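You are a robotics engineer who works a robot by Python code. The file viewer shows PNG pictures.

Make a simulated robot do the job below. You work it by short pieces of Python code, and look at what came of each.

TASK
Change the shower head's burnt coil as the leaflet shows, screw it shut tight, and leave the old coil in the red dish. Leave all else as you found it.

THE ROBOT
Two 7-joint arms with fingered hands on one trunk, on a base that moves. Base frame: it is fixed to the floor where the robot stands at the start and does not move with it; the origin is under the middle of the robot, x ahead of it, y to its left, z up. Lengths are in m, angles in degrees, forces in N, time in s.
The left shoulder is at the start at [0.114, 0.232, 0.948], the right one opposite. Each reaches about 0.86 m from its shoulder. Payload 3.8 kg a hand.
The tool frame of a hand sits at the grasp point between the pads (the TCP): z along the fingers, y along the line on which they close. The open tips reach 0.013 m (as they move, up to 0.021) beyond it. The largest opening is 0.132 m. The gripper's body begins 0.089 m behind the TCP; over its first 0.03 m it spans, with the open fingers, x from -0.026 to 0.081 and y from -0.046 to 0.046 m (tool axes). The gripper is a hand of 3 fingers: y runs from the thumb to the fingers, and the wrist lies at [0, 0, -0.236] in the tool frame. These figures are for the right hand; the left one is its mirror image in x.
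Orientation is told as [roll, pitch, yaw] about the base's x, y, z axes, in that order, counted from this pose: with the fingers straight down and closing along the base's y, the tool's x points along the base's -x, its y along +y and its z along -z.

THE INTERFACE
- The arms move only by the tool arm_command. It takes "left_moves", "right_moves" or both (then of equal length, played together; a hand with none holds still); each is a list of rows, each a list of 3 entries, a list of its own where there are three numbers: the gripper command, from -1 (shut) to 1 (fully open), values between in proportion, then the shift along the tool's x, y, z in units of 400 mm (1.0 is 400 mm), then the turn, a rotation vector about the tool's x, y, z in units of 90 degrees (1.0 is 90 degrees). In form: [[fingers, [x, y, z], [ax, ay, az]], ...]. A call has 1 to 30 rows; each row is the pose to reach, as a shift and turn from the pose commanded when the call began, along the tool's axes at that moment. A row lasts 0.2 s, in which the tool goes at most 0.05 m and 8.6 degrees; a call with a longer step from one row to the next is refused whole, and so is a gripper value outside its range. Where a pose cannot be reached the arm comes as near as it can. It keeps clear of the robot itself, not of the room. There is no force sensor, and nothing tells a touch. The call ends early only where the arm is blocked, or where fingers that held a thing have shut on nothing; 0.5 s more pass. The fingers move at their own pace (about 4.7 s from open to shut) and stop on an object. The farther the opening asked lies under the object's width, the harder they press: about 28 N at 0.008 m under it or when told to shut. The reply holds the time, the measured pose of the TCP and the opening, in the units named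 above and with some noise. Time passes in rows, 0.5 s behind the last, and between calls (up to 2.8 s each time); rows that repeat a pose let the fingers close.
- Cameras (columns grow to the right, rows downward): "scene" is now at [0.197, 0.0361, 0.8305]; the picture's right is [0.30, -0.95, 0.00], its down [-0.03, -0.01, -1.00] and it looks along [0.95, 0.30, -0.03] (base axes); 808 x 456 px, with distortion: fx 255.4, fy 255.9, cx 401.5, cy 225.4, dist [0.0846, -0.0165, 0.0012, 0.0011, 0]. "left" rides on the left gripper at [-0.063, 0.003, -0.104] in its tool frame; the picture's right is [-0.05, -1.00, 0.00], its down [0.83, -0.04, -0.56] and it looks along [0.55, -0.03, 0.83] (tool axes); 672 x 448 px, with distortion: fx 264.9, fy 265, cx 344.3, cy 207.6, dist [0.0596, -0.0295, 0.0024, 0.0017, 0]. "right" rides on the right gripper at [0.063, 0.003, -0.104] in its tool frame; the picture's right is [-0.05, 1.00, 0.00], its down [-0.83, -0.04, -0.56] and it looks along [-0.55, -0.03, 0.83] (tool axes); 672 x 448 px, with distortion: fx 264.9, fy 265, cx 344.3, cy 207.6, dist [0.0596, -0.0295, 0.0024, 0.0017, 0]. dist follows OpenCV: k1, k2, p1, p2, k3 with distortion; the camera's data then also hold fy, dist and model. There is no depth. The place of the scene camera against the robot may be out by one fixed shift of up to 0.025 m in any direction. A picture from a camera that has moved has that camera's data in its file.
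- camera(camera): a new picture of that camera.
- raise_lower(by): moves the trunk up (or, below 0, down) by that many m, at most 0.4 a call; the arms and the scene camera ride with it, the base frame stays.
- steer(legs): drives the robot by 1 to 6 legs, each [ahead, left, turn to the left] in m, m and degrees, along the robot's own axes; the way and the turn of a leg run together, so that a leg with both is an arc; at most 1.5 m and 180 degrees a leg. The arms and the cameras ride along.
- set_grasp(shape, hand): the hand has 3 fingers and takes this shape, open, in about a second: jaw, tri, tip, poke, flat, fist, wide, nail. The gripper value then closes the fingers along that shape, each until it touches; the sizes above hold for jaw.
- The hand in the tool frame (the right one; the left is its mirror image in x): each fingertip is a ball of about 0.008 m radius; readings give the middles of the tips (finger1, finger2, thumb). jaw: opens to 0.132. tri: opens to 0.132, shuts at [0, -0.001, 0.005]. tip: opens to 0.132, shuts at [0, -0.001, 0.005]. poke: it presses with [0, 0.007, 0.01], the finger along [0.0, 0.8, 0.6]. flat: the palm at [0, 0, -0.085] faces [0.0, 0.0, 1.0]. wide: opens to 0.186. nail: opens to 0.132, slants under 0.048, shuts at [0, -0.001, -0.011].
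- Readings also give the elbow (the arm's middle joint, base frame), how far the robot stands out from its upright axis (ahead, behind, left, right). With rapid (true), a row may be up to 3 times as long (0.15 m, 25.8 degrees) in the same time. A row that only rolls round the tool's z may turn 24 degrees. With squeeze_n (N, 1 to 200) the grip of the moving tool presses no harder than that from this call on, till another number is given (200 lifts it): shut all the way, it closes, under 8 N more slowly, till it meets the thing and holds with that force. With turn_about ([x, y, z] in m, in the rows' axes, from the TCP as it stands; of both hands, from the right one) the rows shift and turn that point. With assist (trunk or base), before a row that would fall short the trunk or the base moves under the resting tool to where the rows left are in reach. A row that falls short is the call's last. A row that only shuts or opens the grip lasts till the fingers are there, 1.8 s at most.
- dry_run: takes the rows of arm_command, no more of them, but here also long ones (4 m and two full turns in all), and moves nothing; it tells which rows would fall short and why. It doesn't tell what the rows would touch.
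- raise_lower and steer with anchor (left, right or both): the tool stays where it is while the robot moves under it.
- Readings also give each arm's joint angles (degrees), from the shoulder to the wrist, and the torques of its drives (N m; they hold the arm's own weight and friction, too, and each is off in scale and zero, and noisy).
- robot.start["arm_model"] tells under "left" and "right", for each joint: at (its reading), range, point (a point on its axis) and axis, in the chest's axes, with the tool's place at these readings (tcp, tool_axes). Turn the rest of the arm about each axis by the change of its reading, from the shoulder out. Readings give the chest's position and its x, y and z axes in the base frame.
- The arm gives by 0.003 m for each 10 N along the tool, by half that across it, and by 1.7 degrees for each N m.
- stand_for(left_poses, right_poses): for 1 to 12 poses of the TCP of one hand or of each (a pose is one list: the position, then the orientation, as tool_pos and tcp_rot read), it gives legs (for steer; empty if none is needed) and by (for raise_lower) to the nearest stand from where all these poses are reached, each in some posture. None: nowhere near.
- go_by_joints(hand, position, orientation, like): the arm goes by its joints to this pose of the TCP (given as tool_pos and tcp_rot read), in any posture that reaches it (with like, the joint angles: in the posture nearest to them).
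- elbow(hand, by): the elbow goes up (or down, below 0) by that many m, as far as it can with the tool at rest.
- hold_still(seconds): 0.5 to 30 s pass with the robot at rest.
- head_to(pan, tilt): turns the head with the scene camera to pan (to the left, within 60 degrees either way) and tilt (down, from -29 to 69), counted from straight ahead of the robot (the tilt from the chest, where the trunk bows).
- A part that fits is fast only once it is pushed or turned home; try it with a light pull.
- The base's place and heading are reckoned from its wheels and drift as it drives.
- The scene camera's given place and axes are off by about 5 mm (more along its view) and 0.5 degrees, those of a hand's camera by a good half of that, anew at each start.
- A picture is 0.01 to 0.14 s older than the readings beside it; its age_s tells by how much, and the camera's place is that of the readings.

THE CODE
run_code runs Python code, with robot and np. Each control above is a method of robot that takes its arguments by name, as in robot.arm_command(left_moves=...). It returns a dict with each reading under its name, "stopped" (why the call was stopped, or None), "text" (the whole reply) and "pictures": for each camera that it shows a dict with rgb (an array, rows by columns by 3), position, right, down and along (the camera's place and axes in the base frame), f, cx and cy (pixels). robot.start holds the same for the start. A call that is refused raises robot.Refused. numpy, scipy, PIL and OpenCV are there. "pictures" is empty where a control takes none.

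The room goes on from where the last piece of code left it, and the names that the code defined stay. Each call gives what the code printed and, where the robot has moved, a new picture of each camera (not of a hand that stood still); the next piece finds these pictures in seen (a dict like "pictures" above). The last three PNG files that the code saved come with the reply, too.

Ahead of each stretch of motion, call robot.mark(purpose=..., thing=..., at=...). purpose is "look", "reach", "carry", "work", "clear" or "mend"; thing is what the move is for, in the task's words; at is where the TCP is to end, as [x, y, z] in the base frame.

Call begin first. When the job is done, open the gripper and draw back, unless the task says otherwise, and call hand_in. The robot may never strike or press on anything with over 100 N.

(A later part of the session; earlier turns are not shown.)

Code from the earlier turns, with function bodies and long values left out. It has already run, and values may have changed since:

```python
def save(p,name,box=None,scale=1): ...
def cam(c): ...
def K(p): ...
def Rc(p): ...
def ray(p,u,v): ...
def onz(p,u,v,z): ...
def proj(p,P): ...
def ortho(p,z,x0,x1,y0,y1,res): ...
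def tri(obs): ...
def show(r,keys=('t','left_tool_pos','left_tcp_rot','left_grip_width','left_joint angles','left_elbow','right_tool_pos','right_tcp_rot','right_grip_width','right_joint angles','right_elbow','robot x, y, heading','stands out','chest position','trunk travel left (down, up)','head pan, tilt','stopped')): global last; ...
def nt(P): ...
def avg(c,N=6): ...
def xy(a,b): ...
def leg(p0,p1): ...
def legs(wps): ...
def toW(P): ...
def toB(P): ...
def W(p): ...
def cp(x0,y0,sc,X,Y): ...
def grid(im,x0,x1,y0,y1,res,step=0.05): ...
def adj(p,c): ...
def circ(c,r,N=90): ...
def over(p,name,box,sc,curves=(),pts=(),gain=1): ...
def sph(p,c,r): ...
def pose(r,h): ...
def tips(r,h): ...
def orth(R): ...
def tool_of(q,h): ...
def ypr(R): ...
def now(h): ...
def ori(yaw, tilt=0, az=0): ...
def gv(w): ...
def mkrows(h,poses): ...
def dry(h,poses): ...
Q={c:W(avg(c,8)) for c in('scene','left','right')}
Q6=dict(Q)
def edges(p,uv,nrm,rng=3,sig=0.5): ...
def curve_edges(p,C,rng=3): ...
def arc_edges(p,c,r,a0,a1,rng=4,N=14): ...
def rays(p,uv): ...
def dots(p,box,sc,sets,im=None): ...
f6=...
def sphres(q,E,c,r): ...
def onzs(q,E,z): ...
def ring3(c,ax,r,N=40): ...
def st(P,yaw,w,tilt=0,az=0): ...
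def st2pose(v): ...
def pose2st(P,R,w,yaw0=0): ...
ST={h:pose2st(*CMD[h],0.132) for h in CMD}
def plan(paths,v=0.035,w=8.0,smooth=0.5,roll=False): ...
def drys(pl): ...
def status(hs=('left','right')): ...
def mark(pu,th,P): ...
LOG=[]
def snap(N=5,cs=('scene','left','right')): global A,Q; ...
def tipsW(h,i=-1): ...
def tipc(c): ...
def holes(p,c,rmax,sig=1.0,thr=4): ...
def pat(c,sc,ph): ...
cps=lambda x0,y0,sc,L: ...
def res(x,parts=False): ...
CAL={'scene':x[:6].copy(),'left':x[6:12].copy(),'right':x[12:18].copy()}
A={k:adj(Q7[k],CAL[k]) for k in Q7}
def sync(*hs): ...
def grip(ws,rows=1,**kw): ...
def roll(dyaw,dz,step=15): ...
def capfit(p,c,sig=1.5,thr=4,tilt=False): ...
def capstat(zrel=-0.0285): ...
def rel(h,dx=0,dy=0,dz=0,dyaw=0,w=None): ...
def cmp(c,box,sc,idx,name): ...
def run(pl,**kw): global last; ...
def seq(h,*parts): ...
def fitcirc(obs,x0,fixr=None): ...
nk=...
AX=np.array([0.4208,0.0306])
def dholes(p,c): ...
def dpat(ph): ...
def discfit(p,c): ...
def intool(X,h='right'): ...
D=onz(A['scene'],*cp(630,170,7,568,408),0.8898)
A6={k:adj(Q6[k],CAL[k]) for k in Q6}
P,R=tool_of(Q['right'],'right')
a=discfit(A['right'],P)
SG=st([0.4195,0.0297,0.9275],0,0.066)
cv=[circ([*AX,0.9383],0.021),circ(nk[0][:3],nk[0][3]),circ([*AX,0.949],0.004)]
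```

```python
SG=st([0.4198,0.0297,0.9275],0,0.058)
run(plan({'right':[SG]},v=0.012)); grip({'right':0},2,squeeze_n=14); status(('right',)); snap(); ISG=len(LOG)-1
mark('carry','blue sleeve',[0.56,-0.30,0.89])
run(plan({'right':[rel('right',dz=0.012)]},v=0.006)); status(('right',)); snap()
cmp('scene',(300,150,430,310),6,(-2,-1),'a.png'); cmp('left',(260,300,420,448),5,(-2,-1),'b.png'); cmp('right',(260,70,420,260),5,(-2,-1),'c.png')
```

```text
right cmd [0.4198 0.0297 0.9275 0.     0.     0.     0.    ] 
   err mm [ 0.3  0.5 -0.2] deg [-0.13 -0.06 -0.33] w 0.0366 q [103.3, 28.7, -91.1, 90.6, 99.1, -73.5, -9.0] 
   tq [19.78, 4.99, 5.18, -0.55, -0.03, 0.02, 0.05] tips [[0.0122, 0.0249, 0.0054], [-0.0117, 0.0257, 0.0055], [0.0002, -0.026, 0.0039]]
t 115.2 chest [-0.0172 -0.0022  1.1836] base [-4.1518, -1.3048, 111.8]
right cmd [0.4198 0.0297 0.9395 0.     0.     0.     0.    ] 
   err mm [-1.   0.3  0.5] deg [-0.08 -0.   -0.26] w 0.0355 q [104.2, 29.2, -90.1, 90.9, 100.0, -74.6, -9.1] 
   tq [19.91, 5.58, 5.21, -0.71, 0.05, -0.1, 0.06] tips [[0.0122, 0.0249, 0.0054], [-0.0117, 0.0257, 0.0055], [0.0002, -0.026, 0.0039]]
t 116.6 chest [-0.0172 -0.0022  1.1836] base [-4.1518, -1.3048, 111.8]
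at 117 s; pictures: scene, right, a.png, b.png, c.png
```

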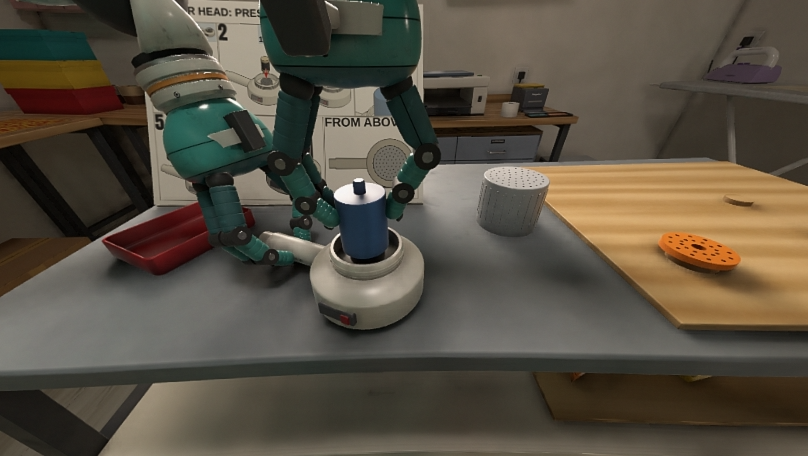

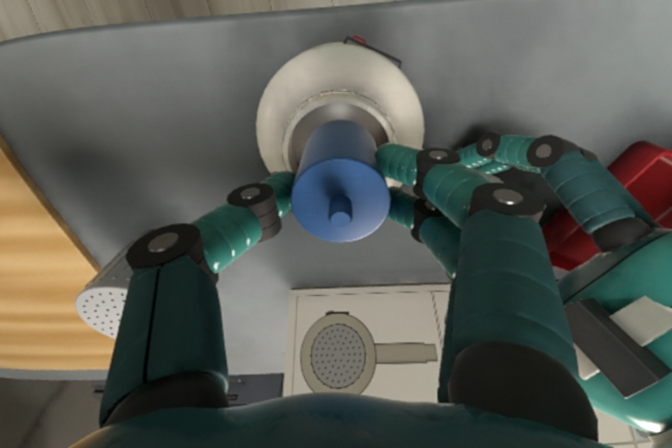

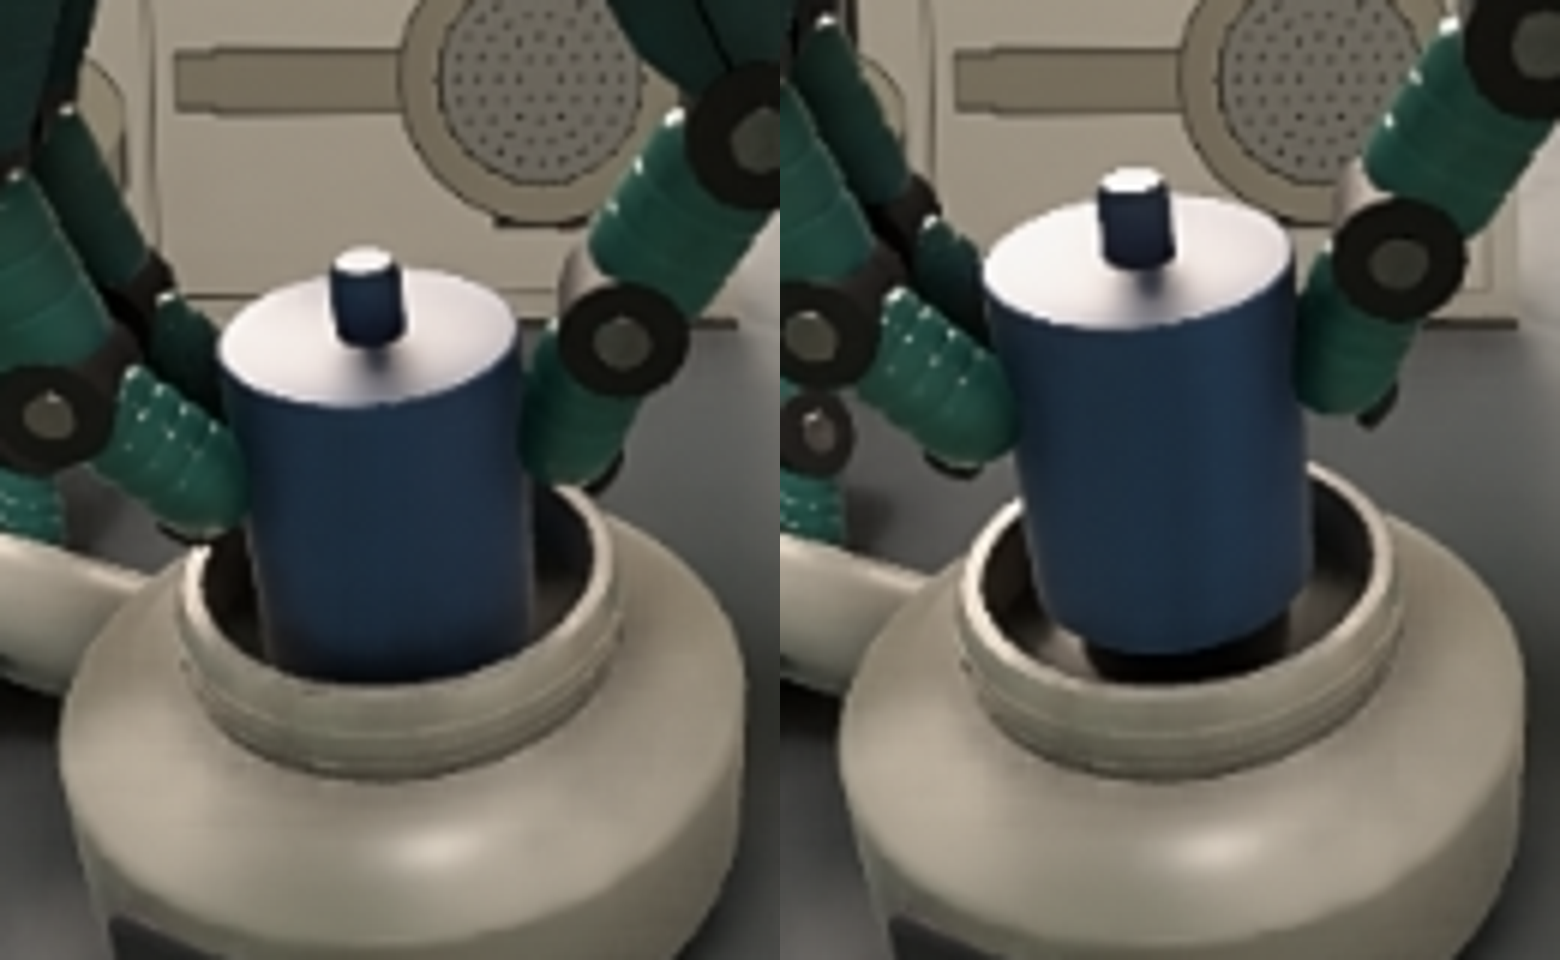

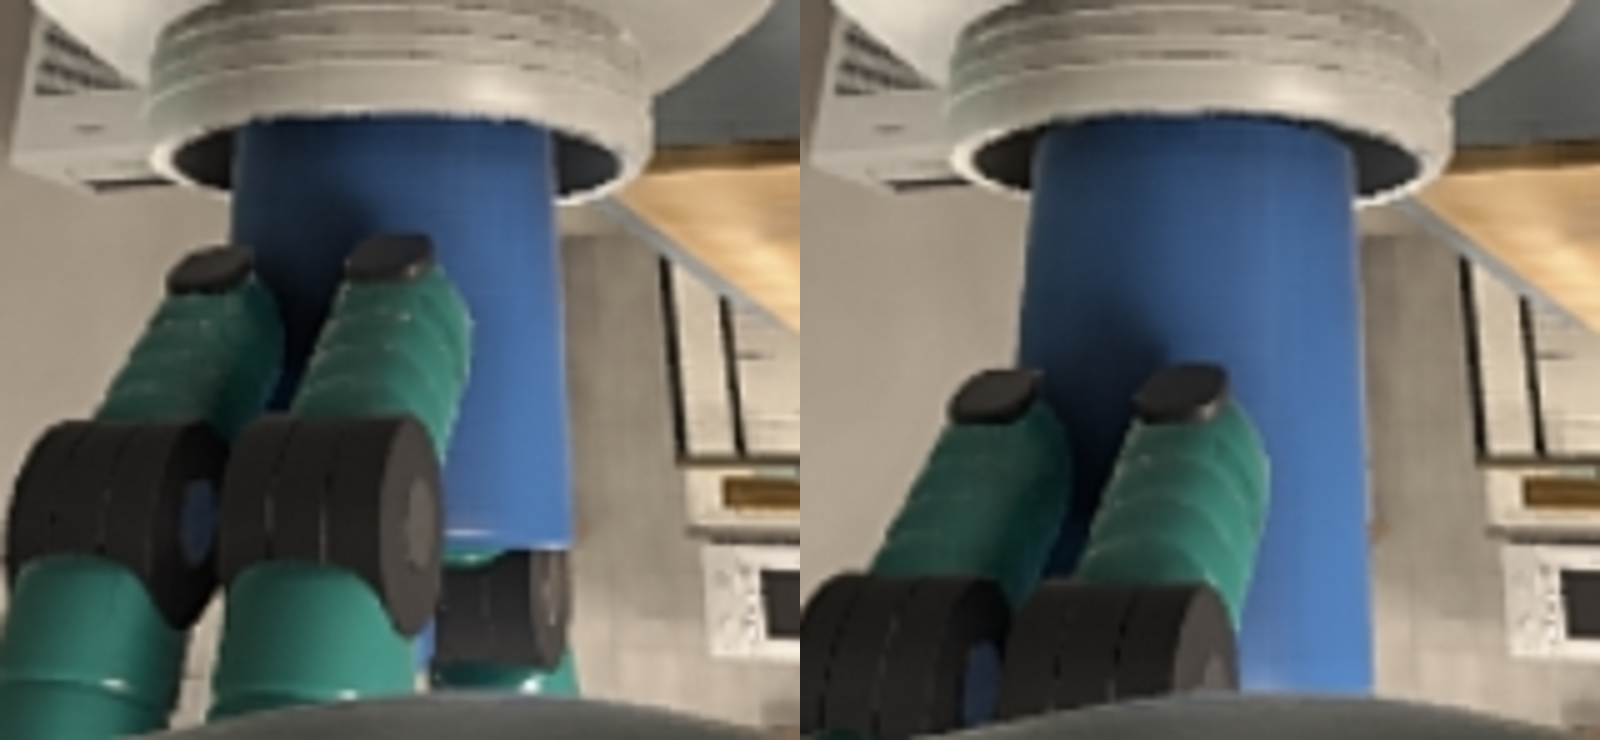

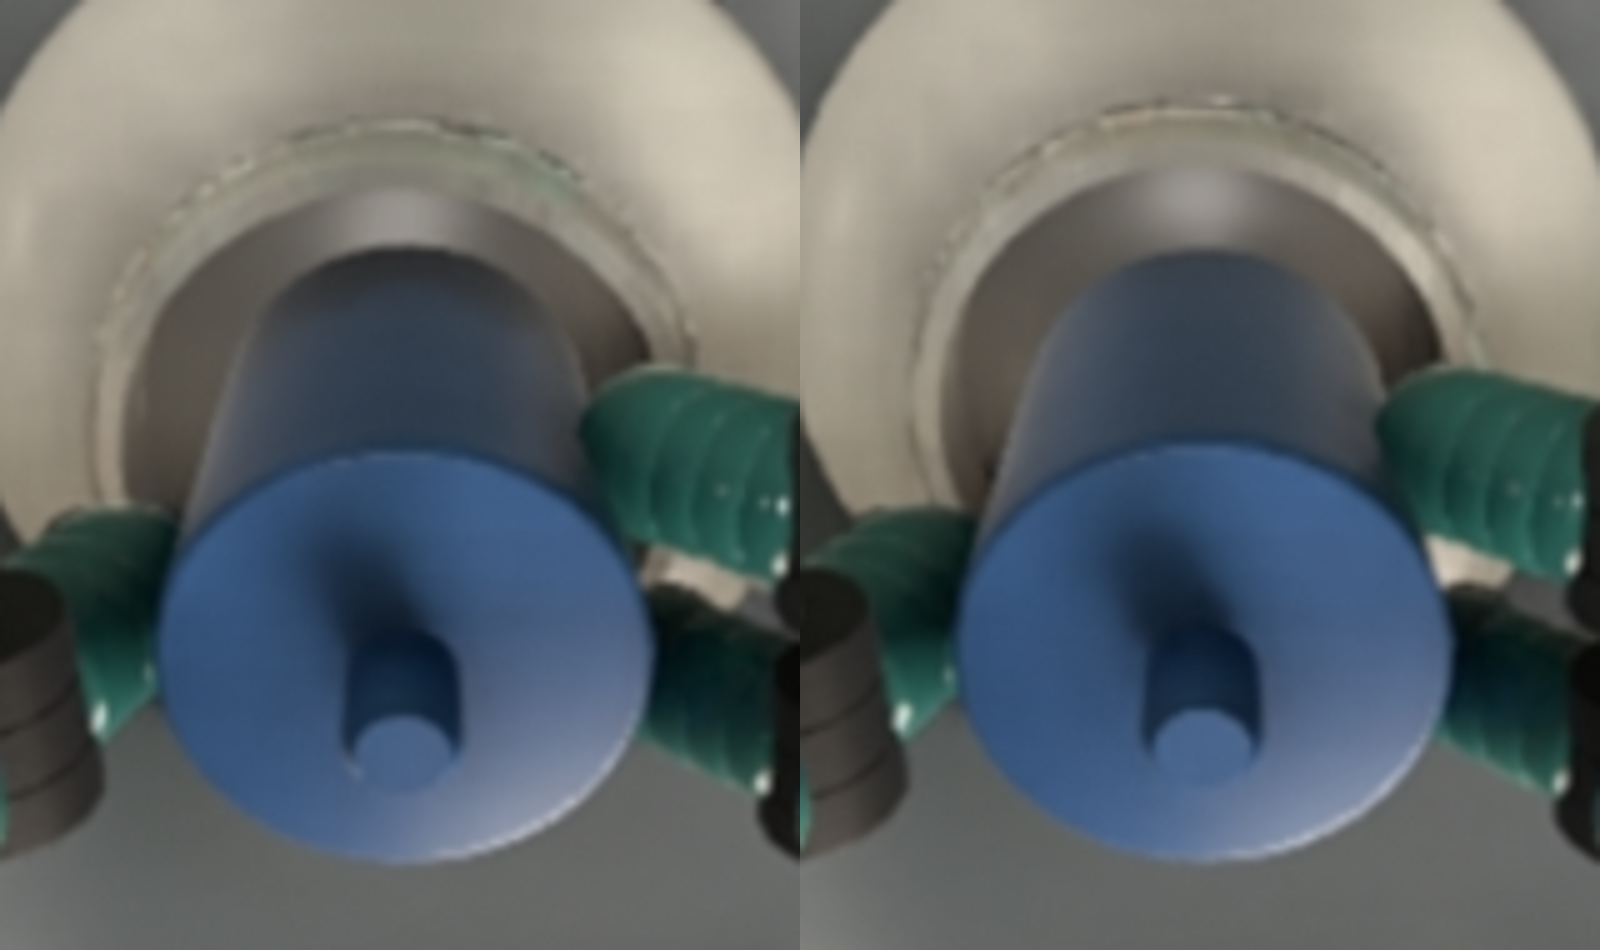

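```python
run(plan({'right':[rel('right',dz=0.056)]},v=0.016)); snap(); ISUP=len(LOG)-1
P,R=tool_of(Q['right'],'right')
cv=[circ(P+[0,0,0.0108],0.021),circ(P-[0,0,0.0415],0.021),circ(nk[0][:3],nk[0][3])]
over(A['scene'],'a.png',(290,100,440,310),6,cv); save(Q['left'],'b.png',(260,290,420,448),7)
SLXY=np.array([0.55,-0.33])
run(plan({'right':[st([0.45,-0.08,1.0],0,0),st([0.53,-0.29,0.985],0,0),st([*SLXY,0.94],0,0),st([*SLXY,0.897],0,0)]},v=0.035)); status(('right',)); snap()
save(Q['right'],'c.png',scale=2)
```

```text
right cmd [ 0.55  -0.33   0.897  0.     0.     0.     0.   ] 
   err mm [ 1.4  1.3 -0.7] deg [-0.08 -0.01 -0.24] w 0.0361 q [87.3, 60.8, -90.1, 71.4, 100.7, -73.4, -62.9] 
   tq [20.06, 6.52, 4.62, -0.42, -0.14, 0.09, 0.07] tips [[0.0122, 0.0249, 0.0054], [-0.0117, 0.0257, 0.0055], [0.0002, -0.026, 0.0039]]
t 121.5 chest [-0.0181 -0.003   1.1827] base [-4.1517, -1.3048, 111.8]
at 122 s; pictures: scene, right, a.png, b.png, c.png
```

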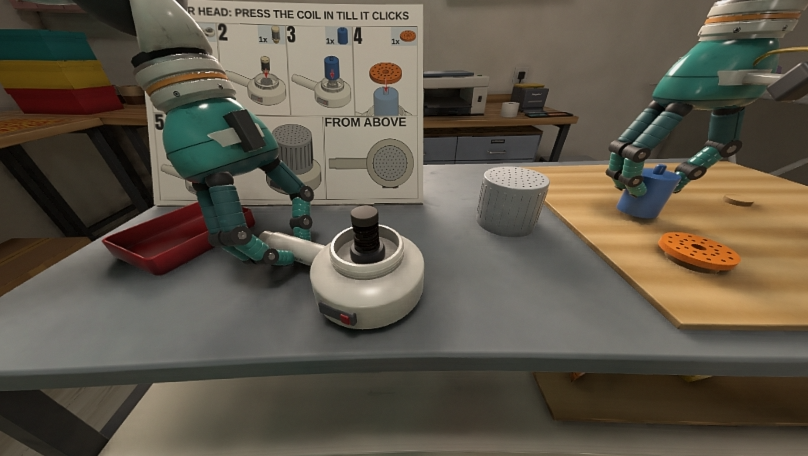

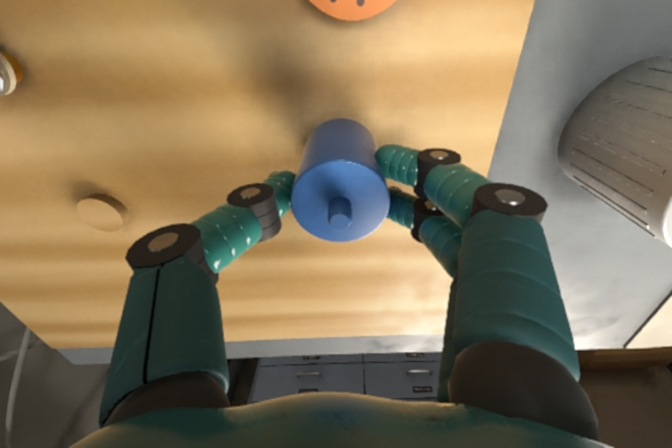

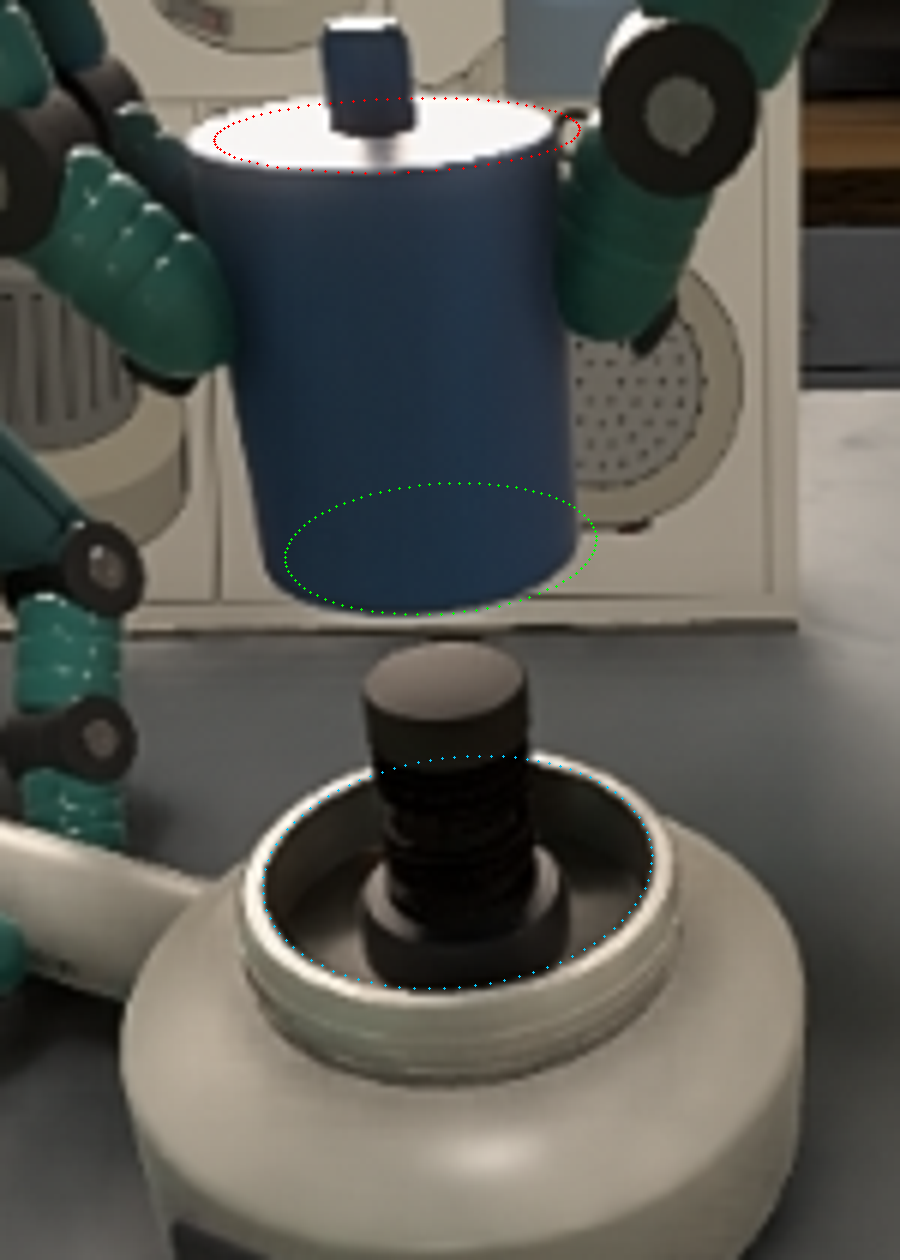

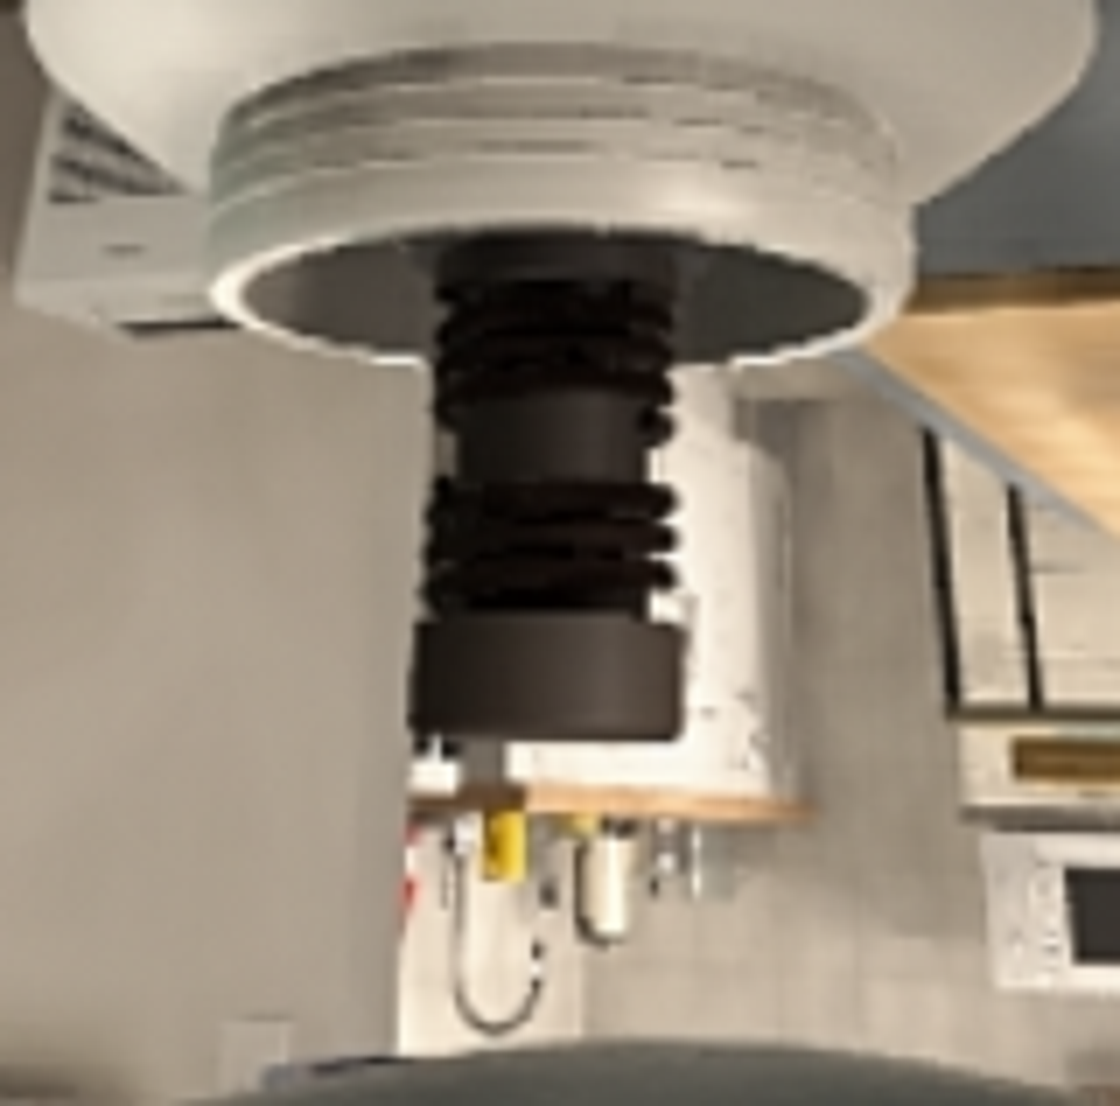

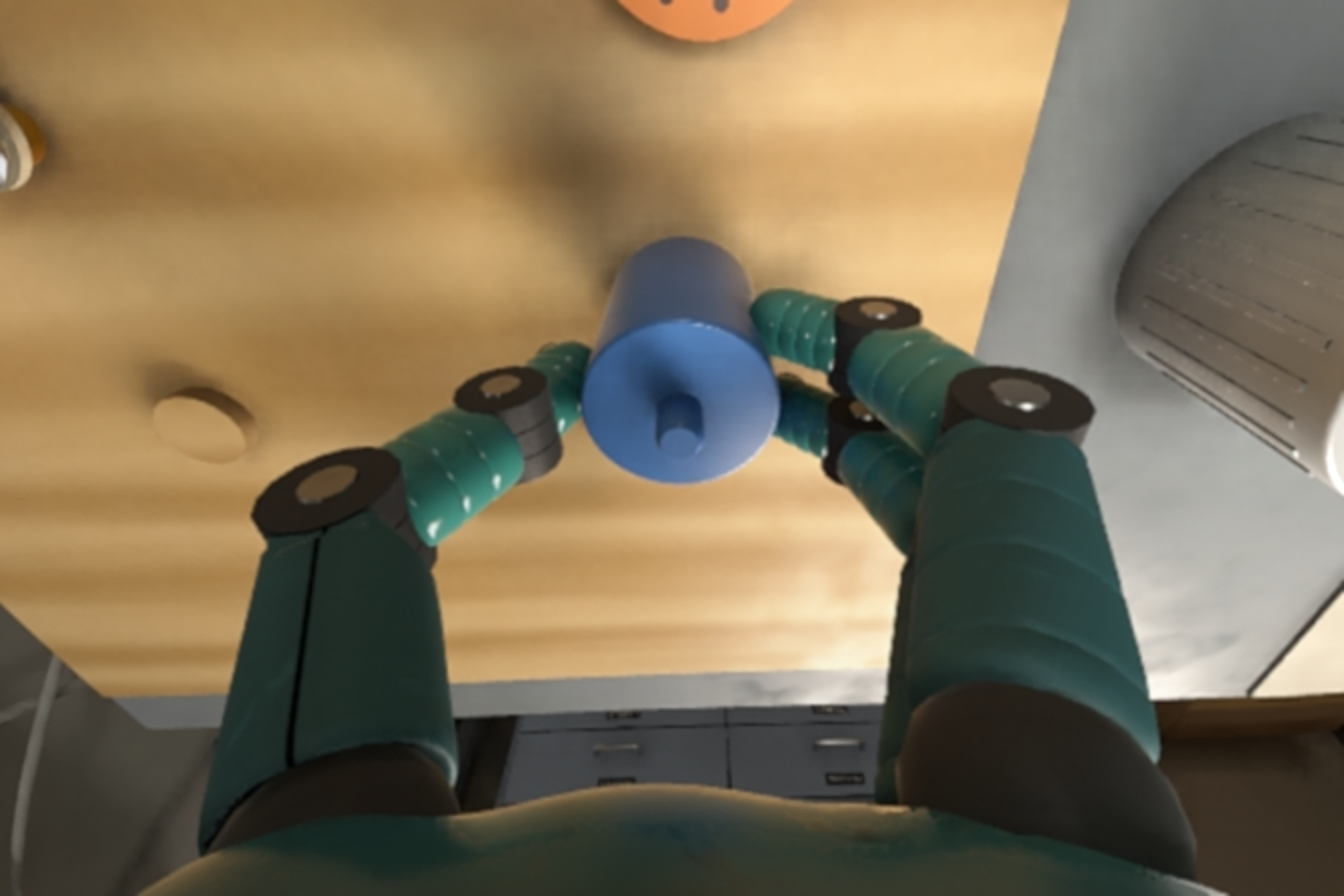

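```python
IOLD=len(LOG)-1
run({'right':np.array([rel('right',dz=-0.006),rel('right',dz=-0.0098)])}); status(('right',)); snap()
cmp('scene',(600,150,700,235),8,(-2,-1),'a.png'); cmp('right',(260,70,420,260),5,(-2,-1),'c.png')
```

```text
right cmd [ 0.55   -0.33    0.8872  0.      0.      0.      0.    ] 
   err mm [0.7 0.7 0.3] deg [-0.06 -0.02 -0.26] w 0.036 q [86.4, 60.2, -90.1, 71.0, 100.3, -72.6, -62.9] 
   tq [17.86, 5.35, 4.15, -0.9, -0.06, 0.12, 0.01] tips [[0.0122, 0.0249, 0.0054], [-0.0117, 0.0257, 0.0055], [0.0002, -0.026, 0.0039]]
t 122.3 chest [-0.0184 -0.003   1.1827] base [-4.1518, -1.3048, 111.8]
at 122 s; pictures: scene, right, a.png, c.png
```

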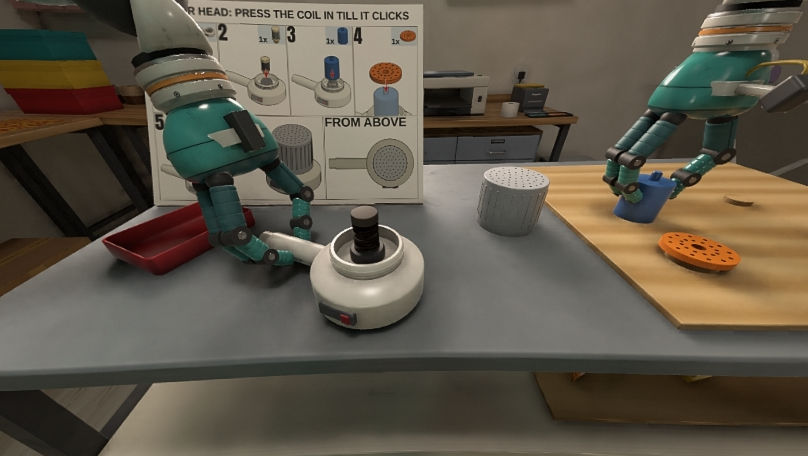

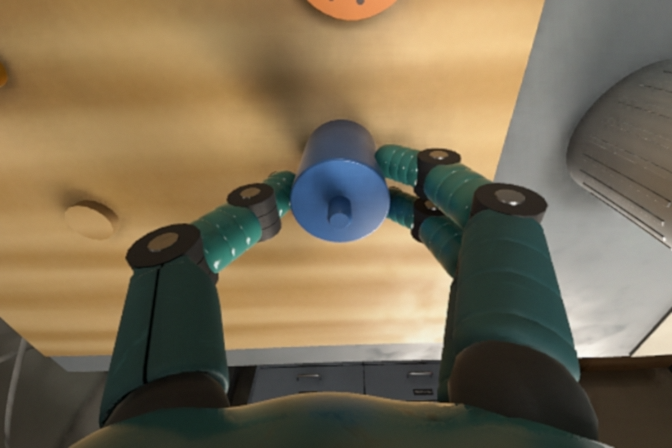

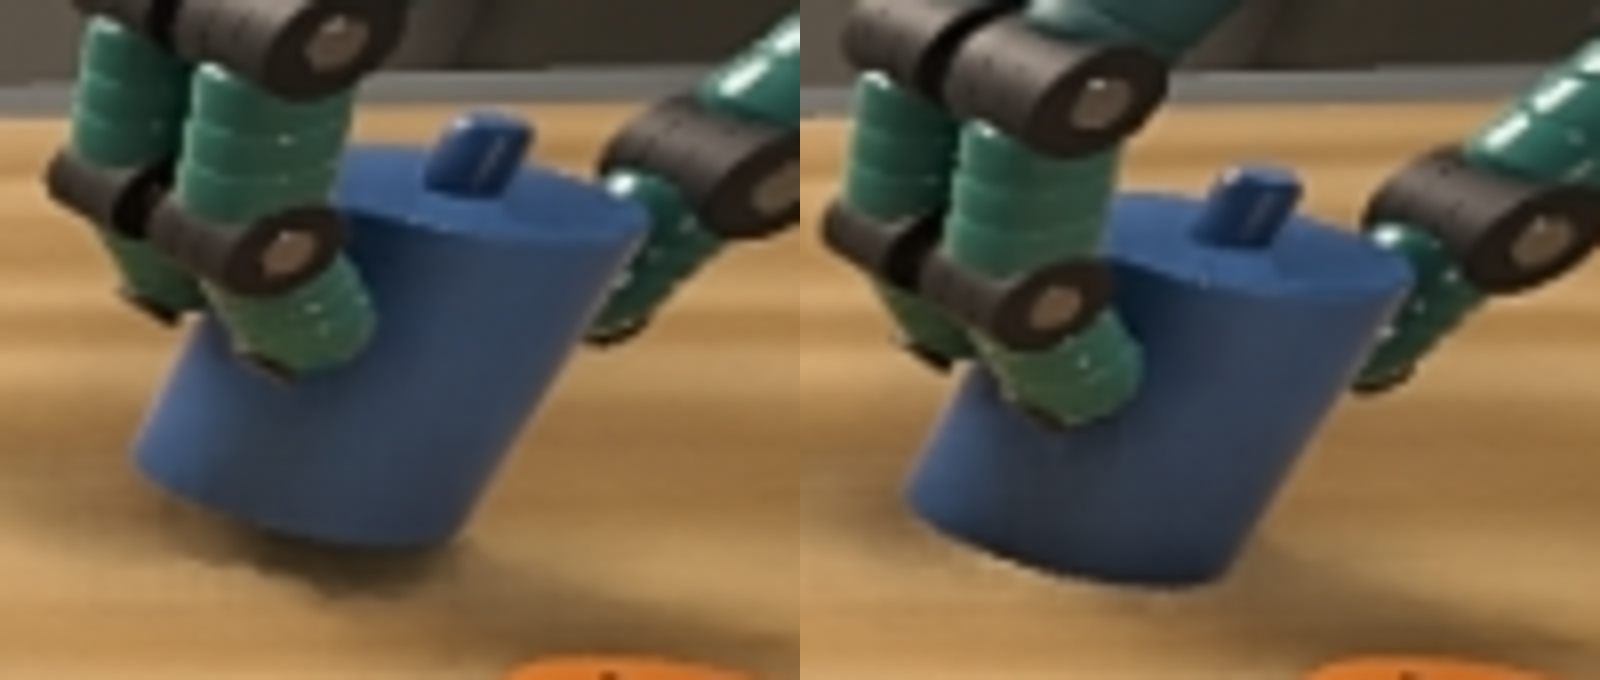

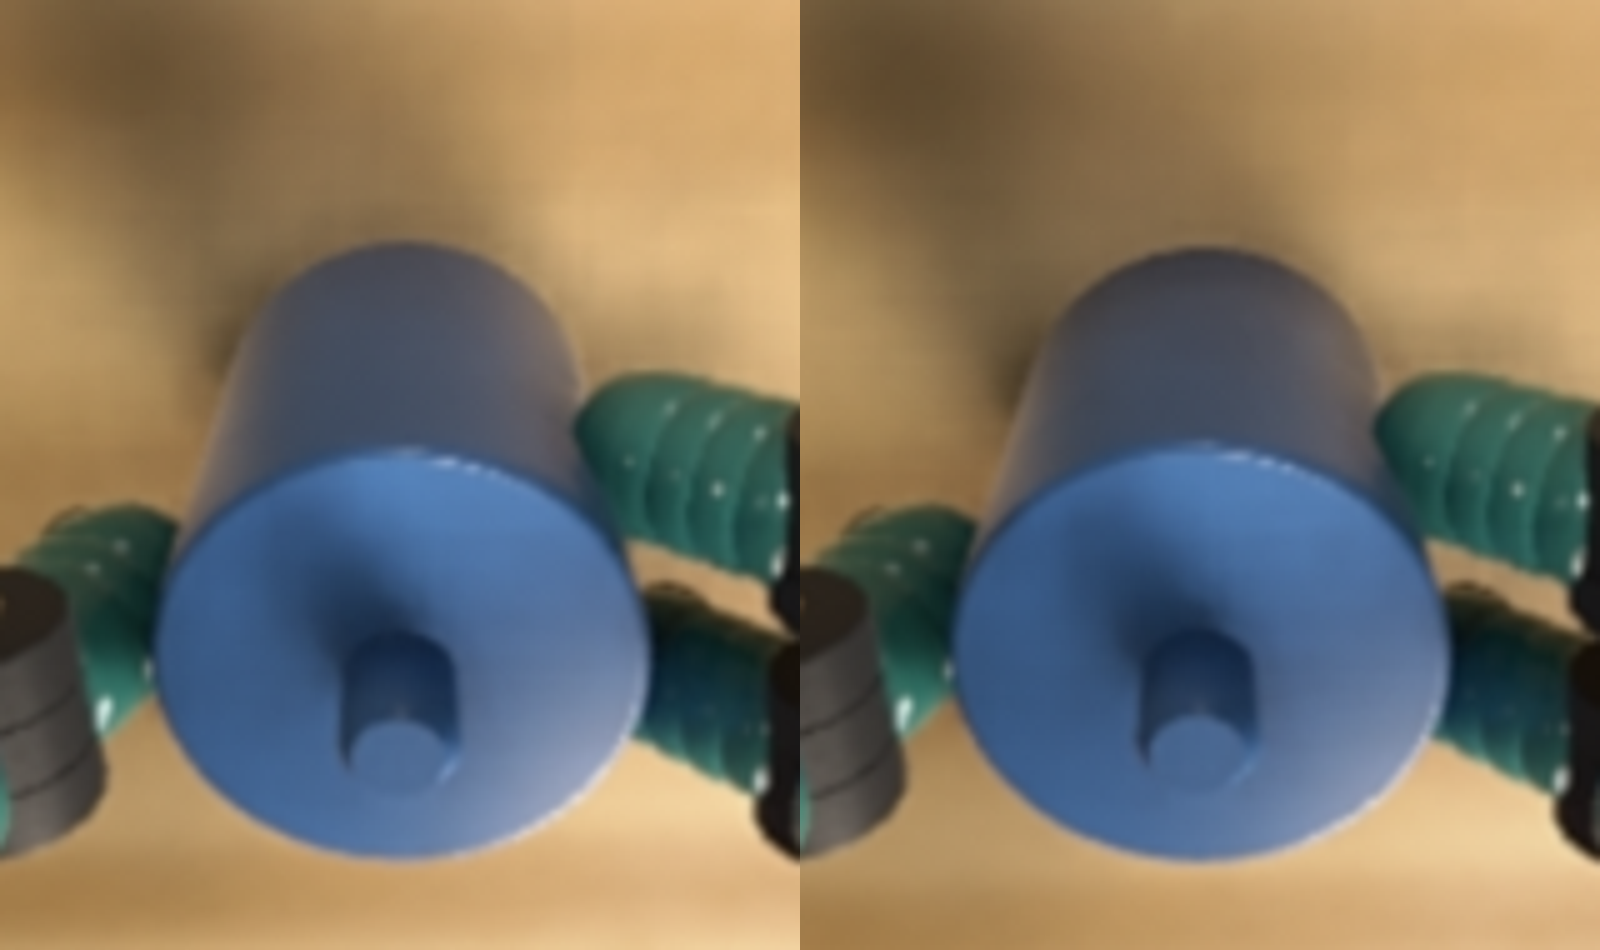

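```python
def autocirc(obs,x0,fixr=None,rng=2.0,it=2):
    x=np.array(x0,float)
    for _ in range(it):
        ob=[]
        for p,arcs in obs:
            E=[]
            for a0,a1 in arcs:
                a=np.radians(np.linspace(a0,a1,max(4,int(abs(a1-a0)/8)))); E.append(curve_edges(p,x[:3]+(fixr or x[3])*np.stack([np.cos(a),np.sin(a),0*a],1),rng))
            ob.append((p,np.vstack(E)))
        x,e=fitcirc(ob,x,fixr)
    return x,e,[o[1] for o in ob]
n1=autocirc([(A['scene'],[(50,330)]),(A['left'],[(-50,190)])],nk[0]); print('neck',n1[:2])
c1=autocirc([(A['scene'],[(0,360)]),(A['left'],[(170,320)])],[*AX,0.930,0.012],rng=2.5); print('old top',c1[:2])
cv=[circ(n1[0][:3],n1[0][3]),circ(c1[0][:3],c1[0][3]),circ([*AX,0.893],0.016)]
b=(320,195,415,285); save(dots(A['scene'],b,10,[n1[2][0],c1[2][0]],over(A['scene'],None,b,10,cv,gain=1.6)),'a.png')
b=(280,300,400,410); save(dots(A['left'],b,8,[n1[2][1],c1[2][1]],over(A['left'],None,b,8,cv,gain=1.6)),'b.png')
az=95; Ua=np.array([np.cos(np.radians(az)),np.sin(np.radians(az)),0])
RB=st(np.r_[AX,0.867]-0.008*Ua,az-180,0.132,68,az); RBpre=RB.copy(); RBpre[:3]+=-0.06*Ua+[0,0,0.015]
plR=plan({'right':[rel('right',dz=0.07,w=0.066),st([0.47,-0.24,0.99],-35,0.11,28,az),st([0.425,-0.10,0.94],-75,0.132,60,az),RBpre]})
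print(len(plR['right']),drys(plR)); print(drys({'right':np.vstack([plR['right'],RB])}))
```

```text
neck (array([0.4198, 0.0305, 0.9002, 0.0305]), 0.59)
old top (array([0.4197, 0.0304, 0.9329, 0.0114]), 0.44)
19 every row is in reach
right fingertips at the last pose, as now bent (base frame): [[-4.295, -0.876, 0.891], [-4.287, -0.871, 0.868], [-4.267, -0.919, 0.88]]
every row is in reach
right fingertips at the last pose, as now bent (base frame): [[-4.348, -0.903, 0.876], [-4.341, -0.898, 0.853], [-4.32, -0.946, 0.865]]
at 122 s; pictures: scene, a.png, b.png
```

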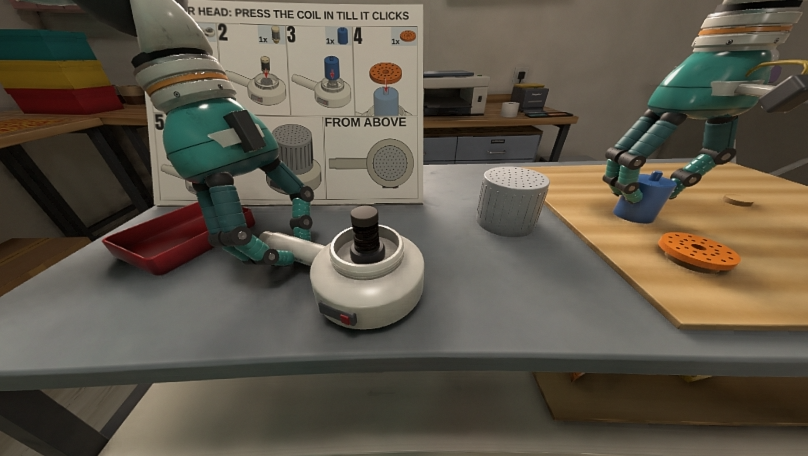

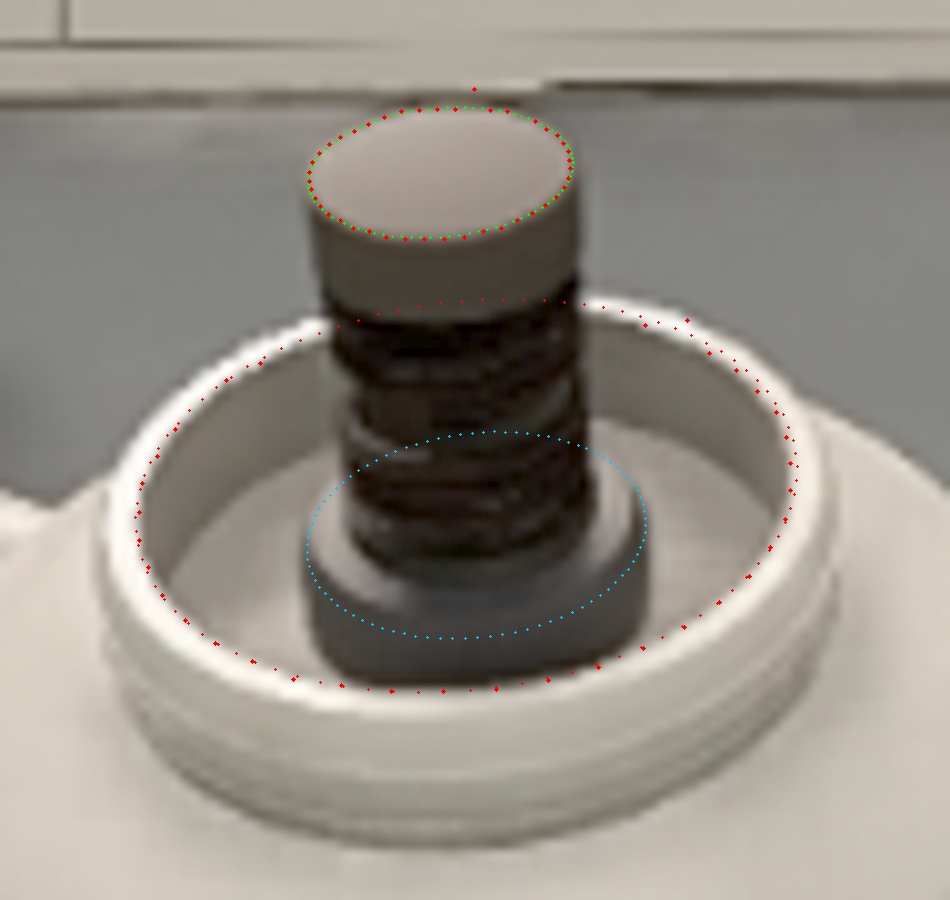

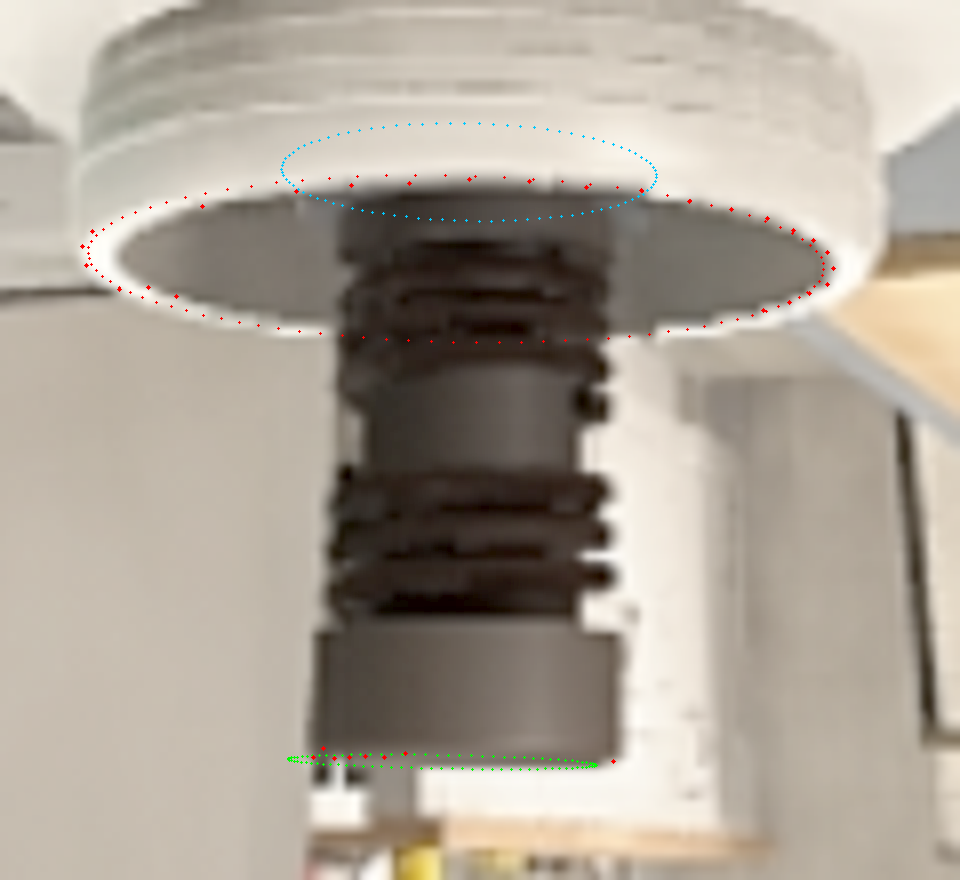

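```python
SLDOWN=rel('right',dz=0.001)
mark('reach','old coil',[*AX,0.93])
run({'right':np.array([rel('right',dz=0.001,w=0.062)]*2),'left':np.array([rel('left',w=0.05)]*2)})
print(last['right_grip_width'],last['left_grip_width'])
RBpre=RB.copy(); RBpre[:3]+=-0.045*Ua+[0,0,0.012]
pl=plan({'right':[rel('right',dz=0.07,w=0.066),st([0.47,-0.24,0.99],-35,0.11,28,az),st([0.425,-0.10,0.94],-75,0.132,60,az),RBpre],
 'left':[rel('left',0.003,0.007,0.05),st([0.455,0.11,0.97],74,0.05,12,246),st([0.428,0.045,0.98],86,0.05,2,246),st([0.422,0.0305,0.96],90,0.05)]})
print(drys(pl).split('\n')[0])
if drys(pl).startswith('every'):
    run(pl); status(); snap()
    cv=[circ([*AX,0.8998],0.030),circ([*AX,0.933],0.0115),circ([*AX,0.875],0.055),circ([*AX,0.847],0.055)]
    over(A['scene'],'a.png',(260,130,560,380),4,cv+tipc('scene')); over(A['left'],'b.png',(180,20,520,260),4,cv+tipc('left')); over(A['right'],'c.png',(0,0,672,448),2,cv+tipc('right'))
```

```text
0.0445 0.0292
every row is in reach
left cmd [ 0.422   0.0305  0.96   90.      0.      0.      0.05  ] 
   err mm [-1.2  0.1 -0.3] deg [0.14 0.06 0.24] w 0.0507 q [105.8, 39.7, -92.4, 98.9, -77.9, 73.3, 77.7] 
   tq [18.16, 4.44, 7.06, -2.73, 0.0, -0.06, -0.13] tips [[-0.0127, 0.0323, 0.0052], [0.0119, 0.033, 0.0052], [-0.0002, -0.0343, 0.0041]]
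right cmd [  0.4254  -0.0222   0.879  -85.      -5.9266  67.7412   0.132 ] 
   err mm [ 0.5 -2.3 -1.2] deg [ 0.42 -0.34  0.21] w 0.131 q [53.6, 51.1, -65.3, 89.9, 141.0, -43.9, 0.0] 
   tq [16.62, 6.88, 4.99, 4.46, 0.62, 0.13, 0.04] tips [[0.0121, 0.0742, 0.0047], [-0.0118, 0.0743, 0.0046], [-0.0001, -0.0758, 0.004]]
t 127.7 chest [-0.0195 -0.0032  1.1832] base [-4.1517, -1.3048, 111.8]
at 128 s; pictures: scene, right, left, a.png, b.png, c.png
```

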